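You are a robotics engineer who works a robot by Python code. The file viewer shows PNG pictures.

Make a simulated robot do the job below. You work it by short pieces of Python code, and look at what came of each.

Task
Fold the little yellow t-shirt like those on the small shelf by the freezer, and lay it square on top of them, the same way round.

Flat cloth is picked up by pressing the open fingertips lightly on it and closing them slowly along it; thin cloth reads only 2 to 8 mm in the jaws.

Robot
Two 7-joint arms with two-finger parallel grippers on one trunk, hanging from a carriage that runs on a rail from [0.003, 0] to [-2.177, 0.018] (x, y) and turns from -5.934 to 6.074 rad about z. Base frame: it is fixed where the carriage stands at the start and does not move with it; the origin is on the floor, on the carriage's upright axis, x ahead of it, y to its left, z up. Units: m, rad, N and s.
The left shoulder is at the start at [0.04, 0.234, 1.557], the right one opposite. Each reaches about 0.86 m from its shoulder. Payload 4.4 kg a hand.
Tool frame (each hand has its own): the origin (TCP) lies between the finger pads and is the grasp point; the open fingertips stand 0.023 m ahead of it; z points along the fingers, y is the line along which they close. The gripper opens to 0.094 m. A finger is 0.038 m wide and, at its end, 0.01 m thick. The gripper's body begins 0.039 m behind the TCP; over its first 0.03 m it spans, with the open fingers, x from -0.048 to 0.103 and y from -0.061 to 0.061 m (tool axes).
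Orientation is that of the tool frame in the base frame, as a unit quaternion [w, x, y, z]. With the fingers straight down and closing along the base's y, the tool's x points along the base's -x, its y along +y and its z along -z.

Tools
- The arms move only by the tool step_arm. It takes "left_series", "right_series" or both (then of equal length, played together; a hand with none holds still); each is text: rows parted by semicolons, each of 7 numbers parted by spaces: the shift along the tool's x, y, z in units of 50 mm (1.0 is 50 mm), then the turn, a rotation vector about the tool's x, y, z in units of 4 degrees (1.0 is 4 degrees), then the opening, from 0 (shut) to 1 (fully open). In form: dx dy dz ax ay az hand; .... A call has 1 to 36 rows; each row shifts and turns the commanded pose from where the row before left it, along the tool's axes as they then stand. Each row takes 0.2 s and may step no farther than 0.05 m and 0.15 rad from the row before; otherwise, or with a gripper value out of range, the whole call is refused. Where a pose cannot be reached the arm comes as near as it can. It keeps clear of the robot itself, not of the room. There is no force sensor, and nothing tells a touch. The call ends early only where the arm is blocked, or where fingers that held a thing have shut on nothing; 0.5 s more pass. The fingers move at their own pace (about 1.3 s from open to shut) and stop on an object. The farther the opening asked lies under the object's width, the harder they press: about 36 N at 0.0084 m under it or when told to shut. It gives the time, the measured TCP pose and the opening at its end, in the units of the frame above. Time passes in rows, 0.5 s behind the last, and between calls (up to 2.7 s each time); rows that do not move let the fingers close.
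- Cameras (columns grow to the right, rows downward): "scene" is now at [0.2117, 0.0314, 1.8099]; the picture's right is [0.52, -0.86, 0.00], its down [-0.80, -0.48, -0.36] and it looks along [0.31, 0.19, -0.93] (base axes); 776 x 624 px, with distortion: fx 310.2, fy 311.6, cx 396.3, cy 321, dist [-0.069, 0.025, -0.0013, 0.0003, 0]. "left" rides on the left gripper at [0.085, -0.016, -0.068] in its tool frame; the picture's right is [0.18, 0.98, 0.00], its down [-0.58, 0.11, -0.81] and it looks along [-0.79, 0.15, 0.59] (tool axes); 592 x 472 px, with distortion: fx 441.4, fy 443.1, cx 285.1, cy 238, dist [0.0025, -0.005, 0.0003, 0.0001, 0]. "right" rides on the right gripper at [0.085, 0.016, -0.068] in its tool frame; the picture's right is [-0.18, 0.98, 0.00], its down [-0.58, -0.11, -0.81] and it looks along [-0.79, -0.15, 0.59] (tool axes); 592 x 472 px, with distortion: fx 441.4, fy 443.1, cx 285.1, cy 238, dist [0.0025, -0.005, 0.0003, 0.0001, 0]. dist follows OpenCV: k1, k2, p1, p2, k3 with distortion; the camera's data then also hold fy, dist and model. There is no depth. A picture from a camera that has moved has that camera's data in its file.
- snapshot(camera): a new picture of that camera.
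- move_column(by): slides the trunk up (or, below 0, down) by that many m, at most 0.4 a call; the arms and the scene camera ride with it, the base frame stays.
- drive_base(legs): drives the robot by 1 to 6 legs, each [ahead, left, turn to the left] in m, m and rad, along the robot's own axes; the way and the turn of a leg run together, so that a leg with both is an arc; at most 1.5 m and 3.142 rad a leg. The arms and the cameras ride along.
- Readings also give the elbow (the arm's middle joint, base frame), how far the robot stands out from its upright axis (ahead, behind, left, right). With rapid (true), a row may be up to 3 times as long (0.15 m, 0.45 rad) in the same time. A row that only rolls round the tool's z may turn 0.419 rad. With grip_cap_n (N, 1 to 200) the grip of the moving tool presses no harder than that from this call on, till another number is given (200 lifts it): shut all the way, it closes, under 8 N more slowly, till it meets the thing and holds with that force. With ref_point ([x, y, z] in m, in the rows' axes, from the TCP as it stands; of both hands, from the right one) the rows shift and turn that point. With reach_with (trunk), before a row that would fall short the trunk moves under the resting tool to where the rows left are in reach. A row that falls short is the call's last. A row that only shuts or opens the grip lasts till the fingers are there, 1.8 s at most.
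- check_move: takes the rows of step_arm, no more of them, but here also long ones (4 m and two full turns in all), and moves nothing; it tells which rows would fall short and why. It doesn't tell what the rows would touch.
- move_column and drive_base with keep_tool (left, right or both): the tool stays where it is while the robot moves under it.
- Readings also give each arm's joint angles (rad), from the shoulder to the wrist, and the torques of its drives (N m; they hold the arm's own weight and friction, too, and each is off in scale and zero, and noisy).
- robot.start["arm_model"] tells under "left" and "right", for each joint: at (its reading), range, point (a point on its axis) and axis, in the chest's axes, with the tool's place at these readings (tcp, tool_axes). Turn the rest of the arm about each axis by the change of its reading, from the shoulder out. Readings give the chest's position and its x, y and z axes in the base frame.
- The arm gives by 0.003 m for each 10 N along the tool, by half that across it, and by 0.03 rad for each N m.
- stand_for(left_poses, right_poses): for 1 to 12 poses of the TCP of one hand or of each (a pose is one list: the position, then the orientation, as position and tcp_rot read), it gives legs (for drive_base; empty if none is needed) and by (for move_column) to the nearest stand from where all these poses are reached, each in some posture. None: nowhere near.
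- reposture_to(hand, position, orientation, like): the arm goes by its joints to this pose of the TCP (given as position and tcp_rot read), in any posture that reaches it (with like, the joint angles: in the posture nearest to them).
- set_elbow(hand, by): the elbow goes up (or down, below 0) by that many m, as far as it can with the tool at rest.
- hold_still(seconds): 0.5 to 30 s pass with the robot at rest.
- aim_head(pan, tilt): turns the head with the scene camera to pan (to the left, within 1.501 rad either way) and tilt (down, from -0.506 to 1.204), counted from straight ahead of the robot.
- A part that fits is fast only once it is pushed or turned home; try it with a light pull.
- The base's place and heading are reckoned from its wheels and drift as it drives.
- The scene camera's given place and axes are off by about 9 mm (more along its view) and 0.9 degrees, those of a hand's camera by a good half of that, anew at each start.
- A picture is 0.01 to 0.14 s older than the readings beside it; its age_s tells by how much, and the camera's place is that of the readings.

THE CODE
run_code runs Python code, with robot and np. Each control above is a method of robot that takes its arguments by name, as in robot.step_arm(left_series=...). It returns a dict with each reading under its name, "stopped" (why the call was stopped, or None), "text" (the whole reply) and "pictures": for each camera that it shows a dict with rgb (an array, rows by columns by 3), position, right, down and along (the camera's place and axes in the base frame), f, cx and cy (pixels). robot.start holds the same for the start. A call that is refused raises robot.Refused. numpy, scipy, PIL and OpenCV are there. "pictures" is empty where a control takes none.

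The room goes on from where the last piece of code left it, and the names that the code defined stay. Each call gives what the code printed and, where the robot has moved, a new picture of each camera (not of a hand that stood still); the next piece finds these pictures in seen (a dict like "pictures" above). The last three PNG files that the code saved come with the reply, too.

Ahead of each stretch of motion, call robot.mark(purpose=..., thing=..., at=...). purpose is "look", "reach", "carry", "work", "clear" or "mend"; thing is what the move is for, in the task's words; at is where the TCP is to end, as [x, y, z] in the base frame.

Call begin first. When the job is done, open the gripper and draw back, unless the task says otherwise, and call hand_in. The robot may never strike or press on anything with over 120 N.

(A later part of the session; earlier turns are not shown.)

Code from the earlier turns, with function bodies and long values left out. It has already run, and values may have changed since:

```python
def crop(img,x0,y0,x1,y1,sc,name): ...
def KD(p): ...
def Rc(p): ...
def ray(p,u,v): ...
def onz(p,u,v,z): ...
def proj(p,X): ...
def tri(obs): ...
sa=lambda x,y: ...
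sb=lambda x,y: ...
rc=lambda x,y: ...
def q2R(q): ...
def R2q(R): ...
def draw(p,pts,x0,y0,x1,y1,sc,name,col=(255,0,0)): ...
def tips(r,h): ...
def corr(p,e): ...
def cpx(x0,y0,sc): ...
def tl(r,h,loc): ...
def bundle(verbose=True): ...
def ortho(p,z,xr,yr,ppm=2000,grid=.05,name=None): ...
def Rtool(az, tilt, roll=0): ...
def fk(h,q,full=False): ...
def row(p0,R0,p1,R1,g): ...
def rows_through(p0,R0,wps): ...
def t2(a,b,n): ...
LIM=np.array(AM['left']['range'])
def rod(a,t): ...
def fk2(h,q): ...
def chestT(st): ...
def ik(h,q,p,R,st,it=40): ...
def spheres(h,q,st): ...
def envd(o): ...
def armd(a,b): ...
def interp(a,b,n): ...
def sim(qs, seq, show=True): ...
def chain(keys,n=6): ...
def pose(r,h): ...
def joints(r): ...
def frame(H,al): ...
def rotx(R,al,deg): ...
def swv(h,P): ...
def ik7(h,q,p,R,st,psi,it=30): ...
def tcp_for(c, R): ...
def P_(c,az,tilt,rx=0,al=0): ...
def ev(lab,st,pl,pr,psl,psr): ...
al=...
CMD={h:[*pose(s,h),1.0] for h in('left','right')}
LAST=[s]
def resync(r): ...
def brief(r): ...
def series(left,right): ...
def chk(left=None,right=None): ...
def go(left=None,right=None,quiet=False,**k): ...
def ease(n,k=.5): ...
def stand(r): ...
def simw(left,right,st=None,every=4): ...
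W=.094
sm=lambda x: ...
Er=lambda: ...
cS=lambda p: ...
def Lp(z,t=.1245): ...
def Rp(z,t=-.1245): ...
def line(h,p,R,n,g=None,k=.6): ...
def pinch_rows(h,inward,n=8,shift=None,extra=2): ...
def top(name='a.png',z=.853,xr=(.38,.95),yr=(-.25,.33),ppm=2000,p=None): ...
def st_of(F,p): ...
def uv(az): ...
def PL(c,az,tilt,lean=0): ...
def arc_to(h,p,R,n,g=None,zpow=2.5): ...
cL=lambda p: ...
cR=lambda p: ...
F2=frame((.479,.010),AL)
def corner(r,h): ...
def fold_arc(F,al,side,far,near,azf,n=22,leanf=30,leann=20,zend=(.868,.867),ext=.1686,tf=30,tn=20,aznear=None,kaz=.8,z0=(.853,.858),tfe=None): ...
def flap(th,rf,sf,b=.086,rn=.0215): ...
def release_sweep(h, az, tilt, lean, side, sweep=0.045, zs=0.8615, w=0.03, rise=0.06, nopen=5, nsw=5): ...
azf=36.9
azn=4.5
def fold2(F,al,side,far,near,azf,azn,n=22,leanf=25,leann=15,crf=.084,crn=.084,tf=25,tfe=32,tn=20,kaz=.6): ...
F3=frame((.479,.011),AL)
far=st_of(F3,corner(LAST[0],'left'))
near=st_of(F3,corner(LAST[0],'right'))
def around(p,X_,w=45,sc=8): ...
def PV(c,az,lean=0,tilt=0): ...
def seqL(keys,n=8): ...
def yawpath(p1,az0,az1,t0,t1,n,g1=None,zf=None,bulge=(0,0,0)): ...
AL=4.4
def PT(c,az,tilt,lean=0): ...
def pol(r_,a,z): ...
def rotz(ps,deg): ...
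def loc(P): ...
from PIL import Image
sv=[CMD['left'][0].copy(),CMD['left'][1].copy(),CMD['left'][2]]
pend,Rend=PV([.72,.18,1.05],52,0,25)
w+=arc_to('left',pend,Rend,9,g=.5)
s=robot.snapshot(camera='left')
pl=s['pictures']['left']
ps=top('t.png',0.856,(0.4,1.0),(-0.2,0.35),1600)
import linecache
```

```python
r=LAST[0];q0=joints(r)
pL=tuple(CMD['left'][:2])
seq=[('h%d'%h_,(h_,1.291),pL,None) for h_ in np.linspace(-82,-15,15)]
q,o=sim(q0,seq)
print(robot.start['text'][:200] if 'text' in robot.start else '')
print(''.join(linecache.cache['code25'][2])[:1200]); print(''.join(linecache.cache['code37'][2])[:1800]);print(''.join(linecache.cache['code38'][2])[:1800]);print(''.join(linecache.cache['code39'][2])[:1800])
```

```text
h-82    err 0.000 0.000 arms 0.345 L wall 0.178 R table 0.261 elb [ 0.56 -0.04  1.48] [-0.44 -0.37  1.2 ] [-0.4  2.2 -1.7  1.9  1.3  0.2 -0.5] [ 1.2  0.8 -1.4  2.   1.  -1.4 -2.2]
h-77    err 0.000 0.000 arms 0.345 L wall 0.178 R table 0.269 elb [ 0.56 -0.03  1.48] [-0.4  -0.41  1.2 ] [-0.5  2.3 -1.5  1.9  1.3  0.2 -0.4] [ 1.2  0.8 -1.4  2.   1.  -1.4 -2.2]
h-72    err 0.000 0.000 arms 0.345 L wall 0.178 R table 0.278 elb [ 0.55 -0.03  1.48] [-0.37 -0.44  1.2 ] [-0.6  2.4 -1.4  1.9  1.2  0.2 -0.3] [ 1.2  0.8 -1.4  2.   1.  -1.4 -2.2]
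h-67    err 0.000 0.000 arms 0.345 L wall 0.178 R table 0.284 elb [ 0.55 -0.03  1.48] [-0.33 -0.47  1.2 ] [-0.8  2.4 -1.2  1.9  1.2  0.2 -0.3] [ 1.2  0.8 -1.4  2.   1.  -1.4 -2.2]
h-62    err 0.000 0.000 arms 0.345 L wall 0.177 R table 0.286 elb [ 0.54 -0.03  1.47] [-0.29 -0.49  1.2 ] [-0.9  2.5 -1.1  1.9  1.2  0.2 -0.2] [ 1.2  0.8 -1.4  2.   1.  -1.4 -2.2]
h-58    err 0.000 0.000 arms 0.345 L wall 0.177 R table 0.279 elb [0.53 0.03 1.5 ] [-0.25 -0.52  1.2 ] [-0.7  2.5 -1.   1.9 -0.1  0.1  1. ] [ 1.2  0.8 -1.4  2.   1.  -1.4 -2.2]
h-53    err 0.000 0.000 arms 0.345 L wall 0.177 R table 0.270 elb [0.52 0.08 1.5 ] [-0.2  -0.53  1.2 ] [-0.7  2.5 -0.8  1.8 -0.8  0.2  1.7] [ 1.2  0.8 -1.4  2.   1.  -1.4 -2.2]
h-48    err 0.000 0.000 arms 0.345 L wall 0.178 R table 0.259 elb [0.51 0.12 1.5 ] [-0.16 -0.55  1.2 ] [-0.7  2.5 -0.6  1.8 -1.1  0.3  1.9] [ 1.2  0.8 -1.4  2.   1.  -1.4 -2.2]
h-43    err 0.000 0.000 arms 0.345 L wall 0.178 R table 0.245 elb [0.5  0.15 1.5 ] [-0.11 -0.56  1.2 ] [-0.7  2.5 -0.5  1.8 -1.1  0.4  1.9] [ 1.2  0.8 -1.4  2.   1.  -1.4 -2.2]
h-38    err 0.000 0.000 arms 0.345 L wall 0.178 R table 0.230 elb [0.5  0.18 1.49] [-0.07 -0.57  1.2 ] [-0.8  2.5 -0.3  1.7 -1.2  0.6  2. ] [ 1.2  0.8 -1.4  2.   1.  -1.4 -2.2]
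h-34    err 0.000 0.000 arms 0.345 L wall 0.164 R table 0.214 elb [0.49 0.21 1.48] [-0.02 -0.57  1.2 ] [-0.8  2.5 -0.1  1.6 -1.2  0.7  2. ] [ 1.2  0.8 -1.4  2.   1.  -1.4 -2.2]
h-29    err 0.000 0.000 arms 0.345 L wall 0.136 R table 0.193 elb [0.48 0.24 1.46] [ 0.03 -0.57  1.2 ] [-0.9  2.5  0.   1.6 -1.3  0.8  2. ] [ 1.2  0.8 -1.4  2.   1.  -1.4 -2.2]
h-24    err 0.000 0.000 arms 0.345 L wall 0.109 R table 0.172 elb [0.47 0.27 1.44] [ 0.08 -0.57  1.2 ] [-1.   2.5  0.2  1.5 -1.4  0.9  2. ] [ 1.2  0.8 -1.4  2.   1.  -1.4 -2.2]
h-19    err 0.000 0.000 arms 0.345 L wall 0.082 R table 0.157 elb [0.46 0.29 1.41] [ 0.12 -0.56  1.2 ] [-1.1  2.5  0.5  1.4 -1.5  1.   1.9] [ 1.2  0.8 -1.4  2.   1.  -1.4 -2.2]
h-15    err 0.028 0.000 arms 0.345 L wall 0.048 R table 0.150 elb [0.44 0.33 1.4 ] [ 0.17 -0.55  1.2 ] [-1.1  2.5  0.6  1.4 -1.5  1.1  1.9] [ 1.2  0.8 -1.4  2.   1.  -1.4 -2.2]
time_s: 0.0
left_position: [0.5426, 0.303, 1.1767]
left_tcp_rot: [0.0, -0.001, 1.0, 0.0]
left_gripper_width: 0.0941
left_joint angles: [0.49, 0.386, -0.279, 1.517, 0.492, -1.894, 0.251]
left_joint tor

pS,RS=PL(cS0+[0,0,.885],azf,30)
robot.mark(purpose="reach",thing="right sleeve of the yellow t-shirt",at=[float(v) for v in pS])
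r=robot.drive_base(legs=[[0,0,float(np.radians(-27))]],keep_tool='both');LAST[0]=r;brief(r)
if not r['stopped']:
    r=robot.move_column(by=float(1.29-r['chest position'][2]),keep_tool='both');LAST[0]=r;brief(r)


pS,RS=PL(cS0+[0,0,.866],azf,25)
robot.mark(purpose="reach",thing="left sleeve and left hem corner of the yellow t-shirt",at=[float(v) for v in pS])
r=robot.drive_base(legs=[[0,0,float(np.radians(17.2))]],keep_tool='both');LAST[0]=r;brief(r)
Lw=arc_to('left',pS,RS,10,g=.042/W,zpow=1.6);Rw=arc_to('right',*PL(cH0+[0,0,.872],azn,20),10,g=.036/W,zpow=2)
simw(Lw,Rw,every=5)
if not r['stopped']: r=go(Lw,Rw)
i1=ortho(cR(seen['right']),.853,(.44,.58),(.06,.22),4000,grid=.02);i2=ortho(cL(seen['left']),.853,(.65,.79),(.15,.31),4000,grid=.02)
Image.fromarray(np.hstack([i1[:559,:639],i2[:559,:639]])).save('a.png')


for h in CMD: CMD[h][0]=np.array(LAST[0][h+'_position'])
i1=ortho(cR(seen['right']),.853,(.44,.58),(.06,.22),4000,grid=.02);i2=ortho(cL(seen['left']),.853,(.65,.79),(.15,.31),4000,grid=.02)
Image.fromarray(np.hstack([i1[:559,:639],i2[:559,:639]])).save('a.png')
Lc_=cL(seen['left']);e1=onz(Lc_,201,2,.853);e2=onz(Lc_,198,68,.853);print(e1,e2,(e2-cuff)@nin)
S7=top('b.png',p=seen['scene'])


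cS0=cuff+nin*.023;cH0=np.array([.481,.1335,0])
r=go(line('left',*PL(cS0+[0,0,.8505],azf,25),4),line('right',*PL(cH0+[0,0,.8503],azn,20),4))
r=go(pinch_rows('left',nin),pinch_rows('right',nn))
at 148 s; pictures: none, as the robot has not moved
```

```python
print(LIM.T)
r=LAST[0];q0=joints(r)
cuff=np.array([.800,.1365,0]);
def plan(hd,cz=1.291):
    st0=(-82.3,1.291);st=(hd,cz)
    keys=[('now',st0,tuple(CMD['left'][:2])),('turn',st,tuple(CMD['left'][:2])),
      ('cuff',st,PL(cuff-uv(36)*.02+[0,0,.851],-54,10)),
      ('flat',st,PL([.83,.19,.87],0,15)),('top',st,PL([.76,.10,.98],-25,25,-10)),('end',st,PL([.68,.03,.87],-50,20,-25)),
      ('up',st,PL([.62,.08,1.0],0,20)),('Lhem',st,PL([.55,.165,.856],28,0)),('out',st,PL([.53,.26,.90],-10,0)),('in',st,PL([.49,.18,.87],-32,0,-20)),
      ('up',st,PL([.49,.15,.95],-32,0)),('Rhem',st,PL([.48,.15,.856],-50,0)),('out',st,PL([.44,.09,.9],-40,0)),('in',st,PL([.48,.16,.87],-32,0,20)),('up',st,PL([.48,.16,.95],20,0)),
      ('hem',st,PL([.49,.18,.852],58,0)),('top',st,PL([.65,.08,1.0],58,0,-10)),('end',st,PL([.77,0,.885],58,0,-22)),('up',st,PL([.8,-.02,.95],58,20)),('neck',st,PL([.79,-.02,.851],58,50))]
    q,o=sim(q0,seqL(keys));print('worst',o[:,:2].max(0),o[:,2:].min(0))
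for hd in(-82.3,-72):
    print(hd);plan(hd)
```

```text
[[-1.1519 -0.4014 -2.5656  0.0349 -2.8623 -2.0071 -3.002 ]
 [ 2.9671  2.5656  2.5656  2.5133  2.8623  2.0071  3.002 ]]
-82.3
now     err 0.000 0.000 arms 0.345 L wall 0.178 R table 0.260 elb [ 0.56 -0.04  1.48] [-0.44 -0.37  1.2 ] [-0.4  2.2 -1.7  1.9  1.3  0.2 -0.5] [ 1.2  0.8 -1.4  2.   1.  -1.4 -2.2]
turn    err 0.000 0.000 arms 0.345 L wall 0.178 R table 0.260 elb [ 0.56 -0.04  1.48] [-0.44 -0.37  1.2 ] [-0.4  2.2 -1.7  1.9  1.3  0.2 -0.5] [ 1.2  0.8 -1.4  2.   1.  -1.4 -2.2]
cuff    err 0.000 0.000 arms 0.345 L lid 0.058 R table 0.260 elb [0.61 0.06 1.31] [-0.44 -0.37  1.2 ] [ 0.4  1.7 -2.1  1.2  0.7  0.5 -1.8] [ 1.2  0.8 -1.4  2.   1.  -1.4 -2.2]
flat    err 0.000 0.000 arms 0.345 L lid 0.077 R table 0.260 elb [0.61 0.06 1.28] [-0.44 -0.37  1.2 ] [ 0.3  1.6 -2.2  1.   1.   0.5 -1. ] [ 1.2  0.8 -1.4  2.   1.  -1.4 -2.2]
top     err 0.000 0.000 arms 0.345 L lid 0.179 R table 0.260 elb [0.55 0.13 1.44] [-0.44 -0.37  1.2 ] [ 0.5  2.1 -2.   1.6  0.9  0.4 -1.6] [ 1.2  0.8 -1.4  2.   1.  -1.4 -2.2]
end     err 0.000 0.000 arms 0.345 L lid 0.055 R table 0.260 elb [0.6  0.09 1.34] [-0.44 -0.37  1.2 ] [ 0.6  1.8 -2.1  1.5  0.8  0.7 -1.8] [ 1.2  0.8 -1.4  2.   1.  -1.4 -2.2]
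up      err 0.000 0.000 arms 0.345 L wall 0.110 R table 0.260 elb [0.46 0.26 1.42] [-0.44 -0.37  1.2 ] [ 1.   2.5 -2.   2.2  0.9 -0.7 -1.6] [ 1.2  0.8 -1.4  2.   1.  -1.4 -2.2]
Lhem    err 0.000 0.000 arms 0.345 L lid 0.062 R table 0.260 elb [0.47 0.28 1.34] [-0.44 -0.37  1.2 ] [ 1.3  2.4 -2.5  2.   1.2 -0.5 -1.5] [ 1.2  0.8 -1.4  2.   1.  -1.4 -2.2]
out     err 0.000 0.000 arms 0.345 L wall 0.083 R table 0.260 elb [0.44 0.29 1.4 ] [-0.44 -0.37  1.2 ] [ 1.1  2.5 -2.5  1.9  1.6 -0.3 -2.7] [ 1.2  0.8 -1.4  2.   1.  -1.4 -2.2]
in      err 0.044 0.000 arms 0.345 L wall 0.059 R table 0.260 elb [0.42 0.32 1.34] [-0.44 -0.37  1.2 ] [ 1.3  2.5 -2.5  2.1  1.6 -0.4 -3. ] [ 1.2  0.8 -1.4  2.   1.  -1.4 -2.2]
up      err 0.000 0.000 arms 0.345 L wall 0.090 R table 0.260 elb [0.43 0.29 1.43] [-0.44 -0.37  1.2 ] [ 1.   2.5 -2.3  2.3  1.1 -0.5 -2.4] [ 1.2  0.8 -1.4  2.   1.  -1.4 -2.2]
Rhem    err 0.008 0.000 arms 0.345 L wall 0.056 R table 0.260 elb [0.42 0.32 1.32] [-0.44 -0.37  1.2 ] [ 1.4  2.5 -2.5  2.2  0.9 -0.7 -2.7] [ 1.2  0.8 -1.4  2.   1.  -1.4 -2.2]
out     err 0.000 0.000 arms 0.345 L table 0.046 R table 0.260 elb [0.42 0.32 1.32] [-0.44 -0.37  1.2 ] [ 1.4  2.5 -2.5  2.4  0.7 -0.8 -2.3] [ 1.2  0.8 -1.4  2.   1.  -1.4 -2.2]
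in      err 0.017 0.000 arms 0.345 L wall 0.055 R table 0.260 elb [0.42 0.32 1.3 ] [-0.44 -0.37  1.2 ] [ 1.5  2.5 -2.5  2.3  0.6 -1.1 -2.1] [ 1.2  0.8 -1.4  2.   1.  -1.4 -2.2]
up      err 0.000 0.000 arms 0.345 L wall 0.093 R table 0.260 elb [0.43 0.28 1.43] [-0.44 -0.37  1.2 ] [ 1.   2.5 -2.4  2.3  1.  -0.5 -1.4] [ 1.2  0.8 -1.4  2.   1.  -1.4 -2.2]
hem     err 0.013 0.000 arms 0.345 L wall 0.057 R table 0.260 elb [0.42 0.32 1.33] [-0.44 -0.37  1.2 ] [ 1.4  2.5 -2.5  2.1  1.  -0.6 -0.9] [ 1.2  0.8 -1.4  2.   1.  -1.4 -2.2]
top     err 0.000 0.000 arms 0.345 L wall 0.107 R table 0.260 elb [0.46 0.27 1.41] [-0.44 -0.37  1.2 ] [ 1.1  2.5 -1.9  2.1  1.5 -0.6 -1.1] [ 1.2  0.8 -1.4  2.   1.  -1.4 -2.2]
end     err 0.000 0.000 arms 0.345 L lid 0.072 R table 0.260 elb [0.56 0.19 1.3 ] [-0.44 -0.37  1.2 ] [ 1.4  2.1 -2.3  1.6  1.3 -0.4 -0.9] [ 1.2  0.8 -1.4  2.   1.  -1.4 -2.2]
up      err 0.000 0.000 arms 0.345 L lid 0.157 R table 0.260 elb [0.59 0.13 1.32] [-0.44 -0.37  1.2 ] [ 1.2  1.9 -1.9  1.5  1.4 -1.1 -1. ] [ 1.2  0.8 -1.4  2.   1.  -1.4 -2.2]
neck    err 0.000 0.000 arms 0.345 L lid 0.042 R table 0.260 elb [0.61 0.01 1.26] [-0.44 -0.37  1.2 ] [ 1.   1.5 -2.   1.4  1.1 -1.2 -0.5] [ 1.2  0.8 -1.4  2.   1.  -1.4 -2.2]
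worst [0.0438 0.    ] [0.3447 0.0419 0.2599]
-72
now     err 0.000 0.000 arms 0.345 L wall 0.178 R table 0.260 elb [ 0.56 -0.04  1.48] [-0.44 -0.37  1.2 ] [-0.4  2.2 -1.7  1.9  1.3  0.2 -0.5] [ 1.2  0.8 -1.4  2.   1.  -1.4 -2.2]
turn    err 0.000 0.000 arms 0.345 L wall 0.178 R table 0.279 elb [ 0.55 -0.03  1.48] [-0.37 -0.44  1.2 ] [-0.7  2.4 -1.4  1.9  1.2  0.2 -0.3] [ 1.2  0.8 -1.4  2.   1.  -1.4 -2.2]
cuff    err 0.000 0.000 arms 0.345 L lid 0.058 R table 0.279 elb [0.6  0.12 1.31] [-0.37 -0.44  1.2 ] [-0.4  1.7 -1.1  1.3  0.2  0.4 -1.4] [ 1.2  0.8 -1.4  2.   1.  -1.4 -2.2]
flat    err 0.000 0.000 arms 0.345 L lid 0.077 R table 0.279 elb [0.6  0.12 1.3 ] [-0.37 -0.44  1.2 ] [-0.6  1.7 -1.   1.1  0.4  0.4 -0.6] [ 1.2  0.8 -1.4  2.   1.  -1.4 -2.2]
top     err 0.000 0.000 arms 0.345 L lid 0.179 R table 0.279 elb [0.55 0.17 1.44] [-0.37 -0.44  1.2 ] [ 0.2  2.1 -1.6  1.7  0.9  0.3 -1.5] [ 1.2  0.8 -1.4  2.   1.  -1.4 -2.2]
end     err 0.000 0.000 arms 0.345 L lid 0.055 R table 0.279 elb [0.59 0.15 1.34] [-0.37 -0.44  1.2 ] [ 0.1  1.8 -1.4  1.5  0.6  0.5 -1.6] [ 1.2  0.8 -1.4  2.   1.  -1.4 -2.2]
up      err 0.000 0.000 arms 0.345 L wall 0.103 R table 0.279 elb [0.49 0.27 1.43] [-0.37 -0.44  1.2 ] [ 0.8  2.2 -1.7  2.3  0.9 -0.7 -1.4] [ 1.2  0.8 -1.4  2.   1.  -1.4 -2.2]
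Lhem    err 0.000 0.000 arms 0.345 L lid 0.062 R table 0.279 elb [0.53 0.26 1.35] [-0.37 -0.44  1.2 ] [ 1.   2.  -2.3  2.   1.  -0.4 -1.1] [ 1.2  0.8 -1.4  2.   1.  -1.4 -2.2]
out     err 0.000 0.000 arms 0.345 L lid 0.106 R table 0.279 elb [0.51 0.26 1.41] [-0.37 -0.44  1.2 ] [ 0.7  2.1 -2.3  2.   0.7 -0.1 -1.5] [ 1.2  0.8 -1.4  2.   1.  -1.4 -2.2]
in      err 0.000 0.000 arms 0.345 L lid 0.059 R table 0.279 elb [0.53 0.25 1.37] [-0.37 -0.44  1.2 ] [ 0.8  2.  -2.4  2.   0.5  0.2 -1.7] [ 1.2  0.8 -1.4  2.   1.  -1.4 -2.2]
up      err 0.000 0.000 arms 0.345 L pegs 0.099 R table 0.279 elb [0.51 0.23 1.45] [-0.37 -0.44  1.2 ] [ 0.5  2.2 -1.9  2.4  0.6 -0.3 -1.6] [ 1.2  0.8 -1.4  2.   1.  -1.4 -2.2]
Rhem    err 0.000 0.000 arms 0.345 L table 0.053 R table 0.279 elb [0.55 0.23 1.35] [-0.37 -0.44  1.2 ] [ 0.8  1.9 -2.3  2.2  0.2 -0.4 -1.6] [ 1.2  0.8 -1.4  2.   1.  -1.4 -2.2]
out     err 0.000 0.000 arms 0.345 L table 0.046 R table 0.279 elb [0.55 0.23 1.36] [-0.37 -0.44  1.2 ] [ 0.8  1.9 -2.1  2.5  0.4 -0.7 -1.5] [ 1.2  0.8 -1.4  2.   1.  -1.4 -2.2]
in      err 0.000 0.000 arms 0.345 L table 0.046 R table 0.279 elb [0.56 0.21 1.33] [-0.37 -0.44  1.2 ] [ 0.8  1.8 -2.3  2.3  0.4 -0.9 -1.3] [ 1.2  0.8 -1.4  2.   1.  -1.4 -2.2]
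up      err 0.000 0.000 arms 0.345 L wall 0.080 R table 0.279 elb [0.47 0.3  1.43] [-0.37 -0.44  1.2 ] [ 0.8  2.3 -2.1  2.4  0.9 -0.5 -1.1] [ 1.2  0.8 -1.4  2.   1.  -1.4 -2.2]
hem     err 0.000 0.000 arms 0.345 L wall 0.035 R table 0.279 elb [0.45 0.34 1.32] [-0.37 -0.44  1.2 ] [ 1.3  2.3 -2.5  2.2  0.8 -0.6 -0.6] [ 1.2  0.8 -1.4  2.   1.  -1.4 -2.2]
top     err 0.000 0.000 arms 0.345 L wall 0.071 R table 0.279 elb [0.48 0.3  1.39] [-0.37 -0.44  1.2 ] [ 1.   2.2 -1.8  2.1  1.4 -0.7 -1. ] [ 1.2  0.8 -1.4  2.   1.  -1.4 -2.2]
end     err 0.000 0.000 arms 0.345 L lid 0.072 R table 0.279 elb [0.57 0.2  1.3 ] [-0.37 -0.44  1.2 ] [ 1.2  1.8 -2.   1.6  1.2 -0.4 -0.7] [ 1.2  0.8 -1.4  2.   1.  -1.4 -2.2]
up      err 0.000 0.000 arms 0.345 L lid 0.157 R table 0.279 elb [0.59 0.16 1.29] [-0.37 -0.44  1.2 ] [ 1.2  1.7 -1.7  1.4  1.4 -1.2 -1. ] [ 1.2  0.8 -1.4  2.   1.  -1.4 -2.2]
neck    err 0.000 0.000 arms 0.345 L lid 0.042 R table 0.279 elb [0.6  0.06 1.22] [-0.37 -0.44  1.2 ] [ 1.   1.3 -1.9  1.3  1.  -1.4 -0.6] [ 1.2  0.8 -1.4  2.   1.  -1.4 -2.2]
worst [0.0002 0.    ] [0.3447 0.0353 0.2599]
at 148 s; pictures: none, as the robot has not moved
```

```python
cD=np.array([.787,.046,0])
w=arc_to('left',*PV(cD+[0,0,.862],-5),12,g=.032/W,zpow=1.6)
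w+=[(*PV(cD+[0,0,z],-5),.032/W) for z in(.855,.8505)]
simw(w,None,every=5)
robot.mark(purpose='mend',thing='little yellow t-shirt (slide it straight)',at=[float(x) for x in w[-1][0]])
r=go(left=w)
s=robot.snapshot(camera='left'); pl=s['pictures']['left'];Image.fromarray(pl['rgb']).resize((1184,944)).save('l.png')
ps=top('t.png',0.856,(0.4,1.0),(-0.2,0.35),1600)
```

```text
0       err 0.000 0.000 arms 0.345 L wall 0.183 R table 0.260 elb [ 0.56 -0.04  1.48] [-0.44 -0.37  1.2 ] [-0.4  2.2 -1.7  1.9  1.3  0.2 -0.5] [ 1.2  0.8 -1.4  2.   1.  -1.4 -2.2]
5       err 0.000 0.000 arms 0.345 L lid 0.194 R table 0.260 elb [ 0.58 -0.04  1.43] [-0.44 -0.37  1.2 ] [-0.5  2.1 -1.5  1.7  1.   0.4 -0.6] [ 1.2  0.8 -1.4  2.   1.  -1.4 -2.2]
10      err 0.000 0.000 arms 0.345 L lid 0.079 R table 0.260 elb [ 0.61 -0.02  1.33] [-0.44 -0.37  1.2 ] [-0.8  1.8 -1.   1.3  0.6  0.5 -0.5] [ 1.2  0.8 -1.4  2.   1.  -1.4 -2.2]
13      err 0.000 0.000 arms 0.345 L lid 0.057 R table 0.260 elb [ 0.61 -0.01  1.31] [-0.44 -0.37  1.2 ] [-0.9  1.8 -0.9  1.2  0.4  0.5 -0.5] [ 1.2  0.8 -1.4  2.   1.  -1.4 -2.2]
worst [0.0002 0.    ] [0.3447 0.0565 0.2598]
t 151.2 stopped None base [-0.0009, 0.0013, -1.437] chest [0.0007, 0.0001, 1.2918]
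left [0.7898 0.0461 0.8779] dev mm [2.8 0.1 4.4] deg 0.74 w 0.0322 elb [0.613, -0.0069, 1.31] 
   q [-0.852, 1.77, -0.89, 1.227, 0.351, 0.504, -0.412] tau [2.23, 9.12, -0.97, -3.61, 0.13, -0.46, -0.03]
right [-0.1063 -0.5302  1.0432] dev mm [ 1.2  0.1 -0.3] deg 0.11 w 0.0426 elb [-0.437, -0.369, 1.2] 
   q [1.22, 0.808, -1.415, 2.012, 1.025, -1.368, -2.182] tau [19.92, 4.51, 6.99, 1.71, -0.7, 0.04, 0.18]
at 151 s; pictures: scene, left, l.png, t.png
```

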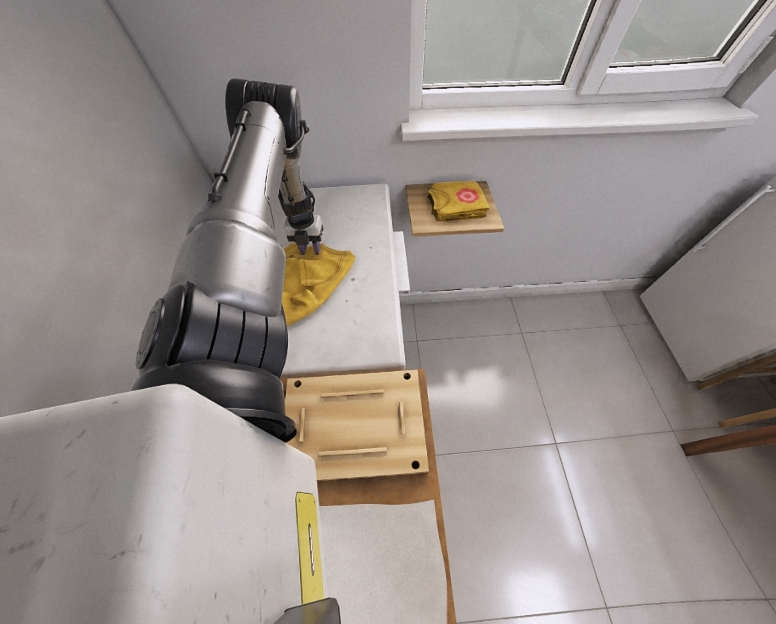

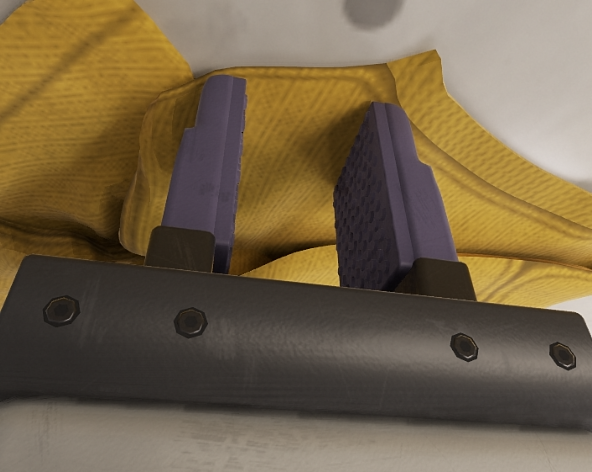

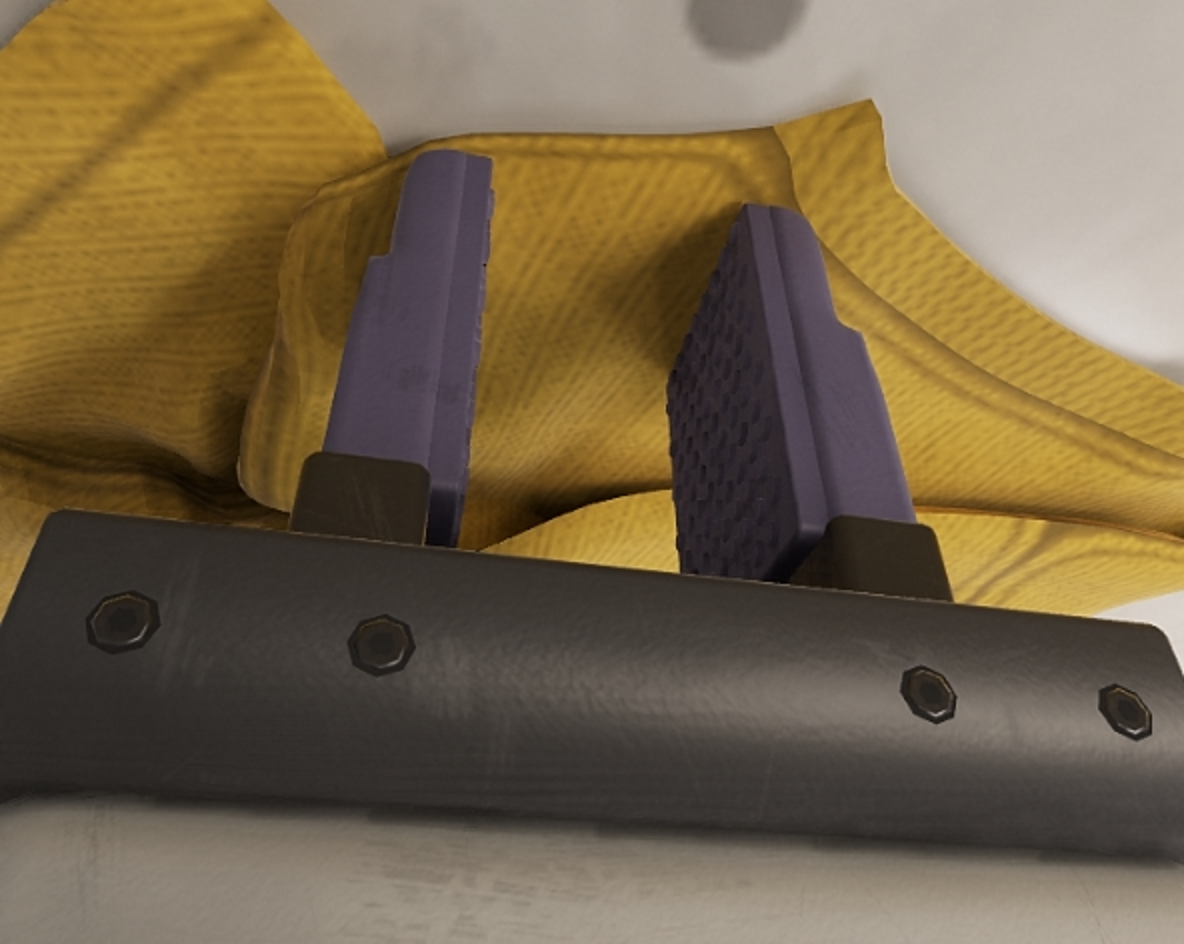

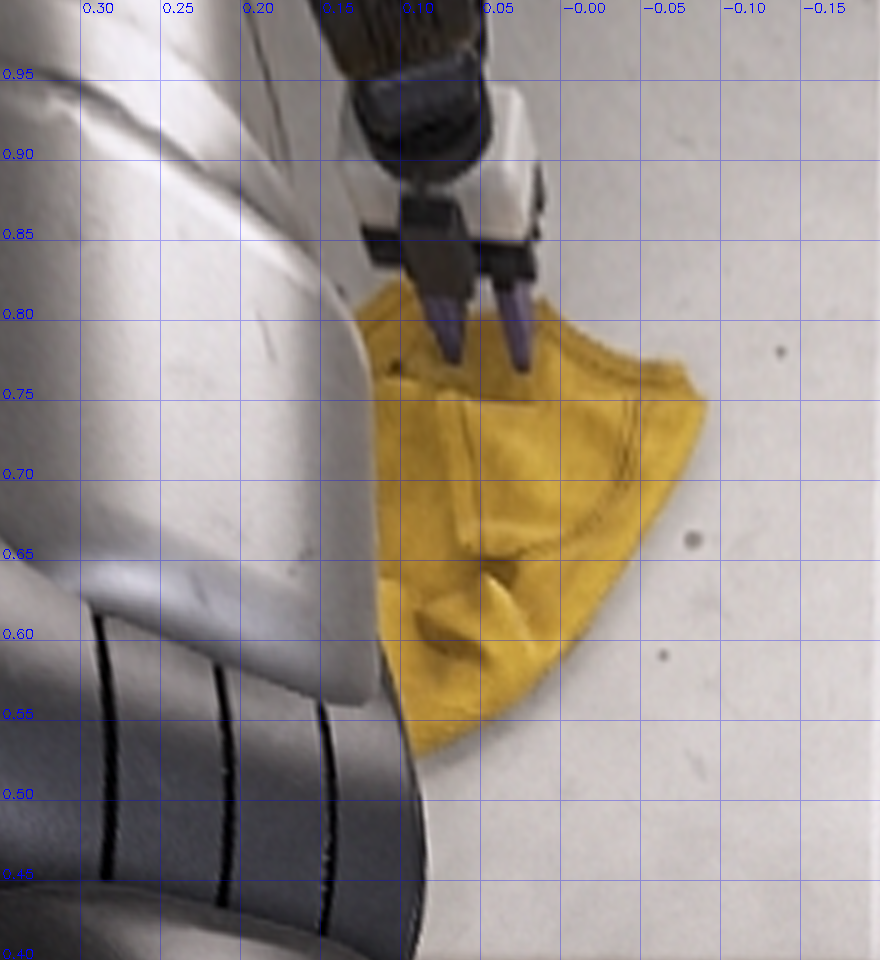

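```python
dv=uv(-28)
w=[(*PV(cD+[0,0,.8527],-5,7),.032/W)]
for f in ease(12,.6):
    w.append((*PV(cD+dv*.14*f+[0,0,.8527],-5-8*min(1,f*2),7),.032/W))
simw(w,None,every=6)
robot.mark(purpose='mend',thing='little yellow t-shirt (slide it straight)',at=[float(x) for x in w[-1][0]])
r=go(left=w)
s=robot.snapshot(camera='left'); pl=s['pictures']['left'];Image.fromarray(pl['rgb']).resize((1184,944)).save('l.png')
ps=top('t.png',0.856,(0.45,1.05),(-0.25,0.3),1600)
```

```text
0       err 0.000 0.000 arms 0.345 L lid 0.054 R table 0.260 elb [ 0.61 -0.03  1.31] [-0.44 -0.37  1.2 ] [-1.   1.8 -0.8  1.3  0.2  0.5 -0.2] [ 1.2  0.8 -1.4  2.   1.  -1.4 -2.2]
6       err 0.000 0.000 arms 0.345 L lid 0.054 R table 0.260 elb [0.61 0.03 1.26] [-0.44 -0.37  1.2 ] [-1.1  1.6 -0.1  0.9 -0.7  0.7  0.2] [ 1.2  0.8 -1.4  2.   1.  -1.4 -2.2]
12      err 0.016 0.000 arms 0.345 L lid 0.056 R table 0.260 elb [ 0.59 -0.05  1.16] [-0.44 -0.37  1.2 ] [ 0.4  1.2 -0.3  0.1 -1.8  1.2 -0.1] [ 1.2  0.8 -1.4  2.   1.  -1.4 -2.2]
worst [0.0156 0.    ] [0.3447 0.0538 0.2599]
t 154.2 stopped None base [-0.0009, 0.0013, -1.437] chest [0.0006, 0.0002, 1.2931]
left [ 0.8975 -0.0144  0.8785] dev mm [-12.5   8.1   3. ] deg 0.26 w 0.0319 elb [0.587, -0.029, 1.156] 
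   q [0.286, 1.197, -0.529, 0.136, -1.531, 1.175, -0.056] tau [5.18, 14.86, 1.84, -0.71, -0.07, -0.01, -0.02]
right [-0.1065 -0.53    1.0434] dev mm [ 1.   0.3 -0.1] deg 0.11 w 0.0426 elb [-0.437, -0.369, 1.201] 
   q [1.218, 0.806, -1.417, 2.011, 1.023, -1.367, -2.182] tau [19.72, 4.35, 6.77, 1.81, -0.76, 0.16, 0.25]
at 154 s; pictures: scene, left, l.png, t.png
```

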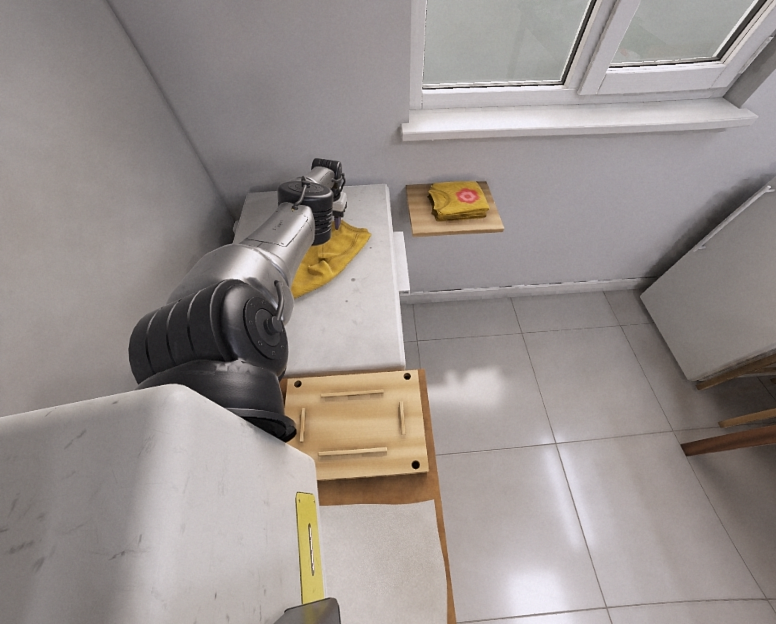

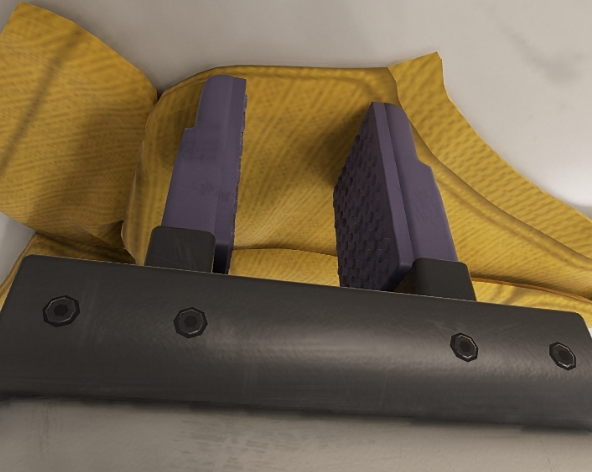

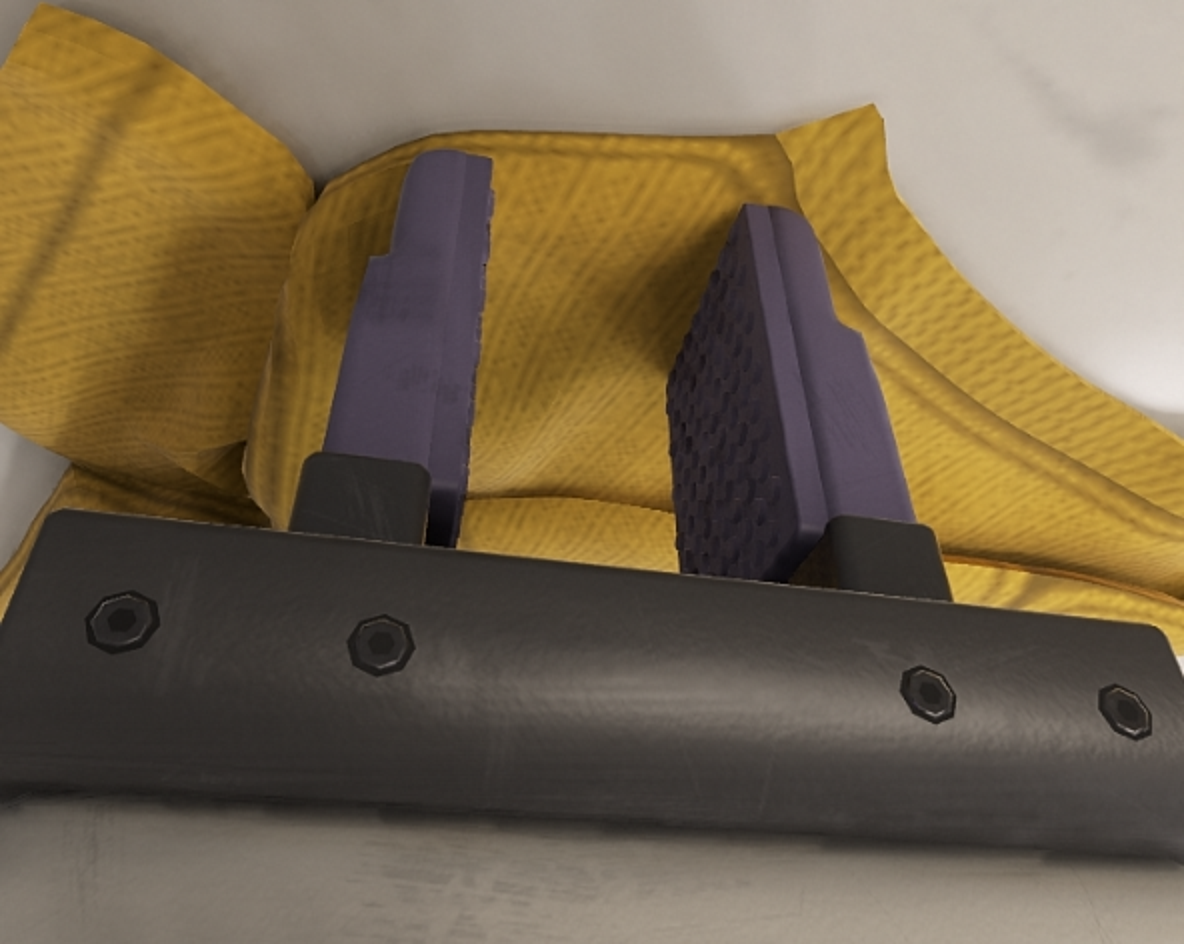

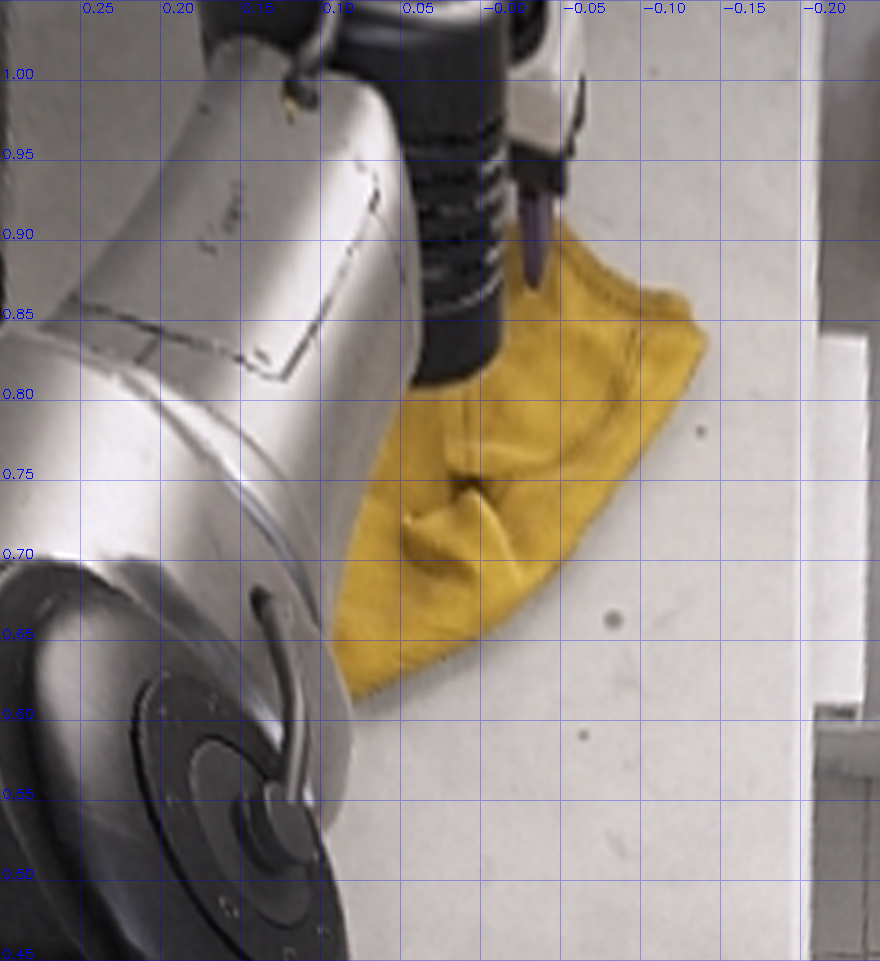

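```python
print(r['text'][-700:])
print(robot.check_move(left_series='0 0 -0.2 0 0 0 0.34')['text'])
Lc_=cL(pl)
for a in[(20,2),(0,35),(157,90),(35,232),(0,215),(437,52)]: print(a,onz(Lc_,*a,.853).round(4))
ortho(Lc_,0.854,(0.78,1.0),(-0.12,0.16),3000,grid=.02,name='o.png');
```

```text
: the arm is stretched; short by 0.008 m and 0.0 rad)
right_position: [-0.1065, -0.53, 1.0434]
right_tcp_rot: [0.095, 0.817, -0.549, 0.148]
right_gripper_width: 0.0426
right_joint angles: [1.218, 0.806, -1.417, 2.011, 1.023, -1.367, -2.182]
right_joint torques: [19.72, 4.35, 6.77, 1.81, -0.76, 0.16, 0.25]
right_elbow: [-0.437, -0.369, 1.201]
left joints allow a turn about the tool's z of: [2.967, -2.967]
trunk travel left (down, up): [-0.429, 0.341]
robot x, y, heading: [-0.0009, 0.0013, -1.437]
stands out: [0.59, 0.09, 1.0, 0.55]
chest position: [0.0006, 0.0002, 1.2931]
chest axes: [[0.1363, -0.9907, -0.0001], [0.9907, 0.1363, 0.0007], [-0.0006, -0.0002, 1.0]]
head pan, tilt: [1.349, 1.049]
every row is in reach
(20, 2) [0.9364 0.0548 0.853 ]
(0, 35) [0.9278 0.0651 0.853 ]
(157, 90) [0.9136 0.0262 0.853 ]
(35, 232) [0.841  0.0998 0.853 ]
(0, 215) [0.8508 0.1102 0.853 ]
(437, 52) [ 0.9278 -0.0461  0.853 ]
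at 154 s; pictures: scene, o.png
```

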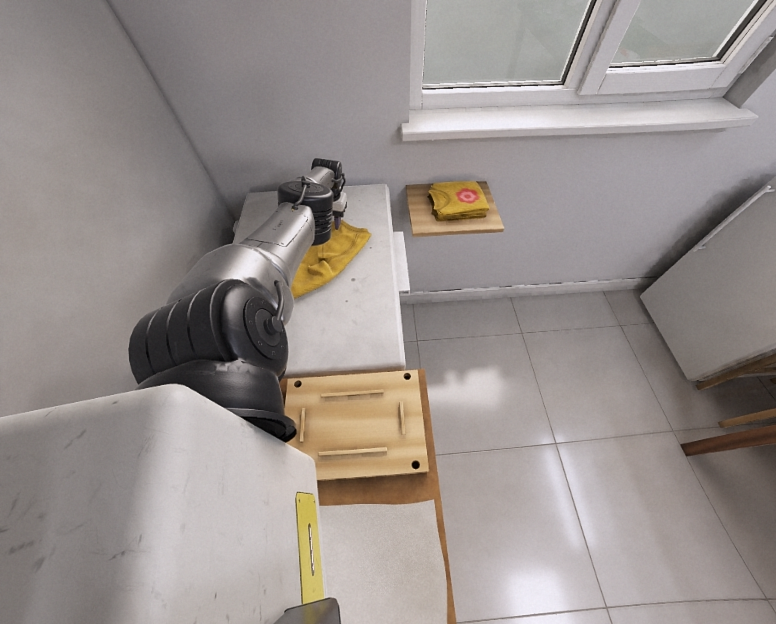

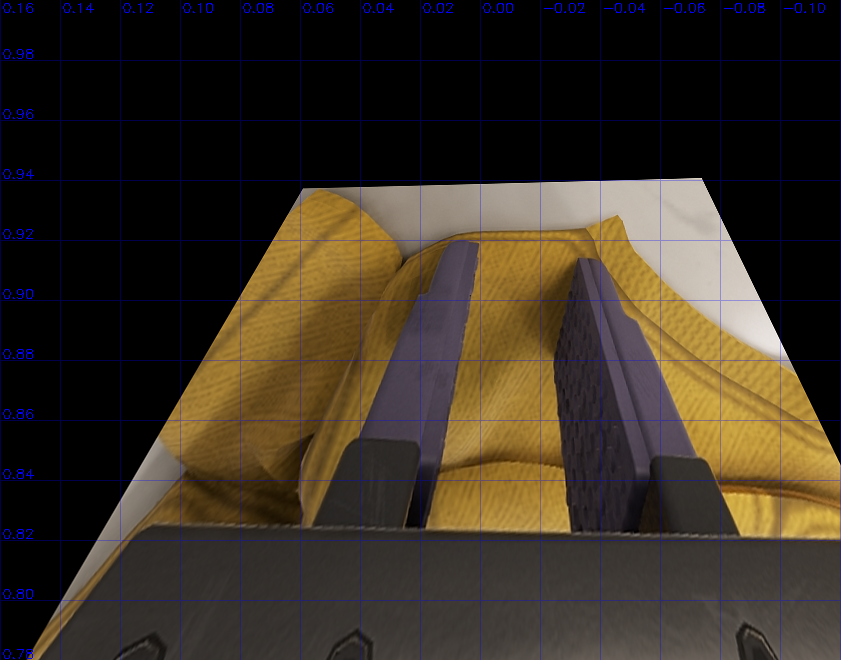

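```python
r=LAST[0];CMD['left'][0]=np.array(r['left_position'])
cuff=np.array([.904,.089,0]);azf=-47;nin=uv(azf-90)
cS0=cuff+nin*.02
p0,R0,g0=CMD['left']
pe,Re=PL(cS0+[0,0,.872],azf,25)
w=line('left',pe,Re,10,g=.046/W,k=.6)
for e_,f in zip(w,np.linspace(0,1,11)[1:]):
    e_[0][:2]=p0[:2]+(pe[:2]-p0[:2])*sm((f-.08)/.92); e_[0][2]=p0[2]+(pe[2]-p0[2])*f+.035*np.sin(np.pi*f**.75)
simw(w,None,every=3);t=chk(w)
robot.mark(purpose='mend',thing='left sleeve of the yellow t-shirt',at=[float(x) for x in w[-1][0]])
if 'every row' in t:
    r=go(left=w)
    s=robot.snapshot(camera='left'); pl=s['pictures']['left'];Image.fromarray(pl['rgb']).resize((1184,944)).save('l.png')
    ps=top('t.png',0.856,(0.45,1.05),(-0.25,0.3),1600)
    ortho(cL(pl),0.854,(0.78,1.0),(-0.06,0.22),3000,grid=.02,name='o.png');
```

```text
0       err 0.008 0.000 arms 0.345 L lid 0.076 R table 0.261 elb [ 0.59 -0.04  1.16] [-0.44 -0.37  1.2 ] [ 0.4  1.2 -0.5  0.1 -1.6  1.2 -0.2] [ 1.2  0.8 -1.4  2.   1.  -1.4 -2.2]
3       err 0.030 0.000 arms 0.345 L lid 0.096 R table 0.261 elb [ 0.59 -0.02  1.17] [-0.44 -0.37  1.2 ] [ 0.2  1.3 -0.4  0.1 -1.4  1.1 -0.5] [ 1.2  0.8 -1.4  2.   1.  -1.4 -2.2]
6       err 0.036 0.000 arms 0.345 L lid 0.086 R table 0.261 elb [0.59 0.02 1.17] [-0.44 -0.37  1.2 ] [-0.1  1.2 -0.1  0.1 -1.1  1.1 -0.9] [ 1.2  0.8 -1.4  2.   1.  -1.4 -2.2]
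9       err 0.028 0.000 arms 0.345 L lid 0.068 R table 0.261 elb [0.58 0.04 1.15] [-0.44 -0.37  1.2 ] [-0.3  1.2  0.1  0.1 -1.   1.  -1.2] [ 1.2  0.8 -1.4  2.   1.  -1.4 -2.2]
worst [0.0366 0.    ] [0.3447 0.068  0.2605]
check: every row is in reach
t 157.1 stopped None base [-0.0008, 0.0013, -1.437] chest [0.0, -0.0, 1.2923]
left [0.893  0.0684 0.898 ] dev mm [-1.5 -1.5 -2.9] deg 0.16 w 0.0473 elb [0.607, 0.05, 1.258] 
   q [-0.534, 1.56, -1.194, 0.806, 0.88, 0.675, -1.625] tau [-2.31, 17.06, -0.9, -7.21, 0.14, -0.06, 0.01]
right [-0.1073 -0.5303  1.0436] dev mm [0.2 0.  0.1] deg 0.00 w 0.0426 elb [-0.437, -0.369, 1.2] 
   q [1.22, 0.808, -1.415, 2.012, 1.025, -1.368, -2.182] tau [19.61, 4.03, 6.92, 1.79, -0.78, 0.09, 0.18]
at 157 s; pictures: scene, left, l.png, t.png, o.png
```

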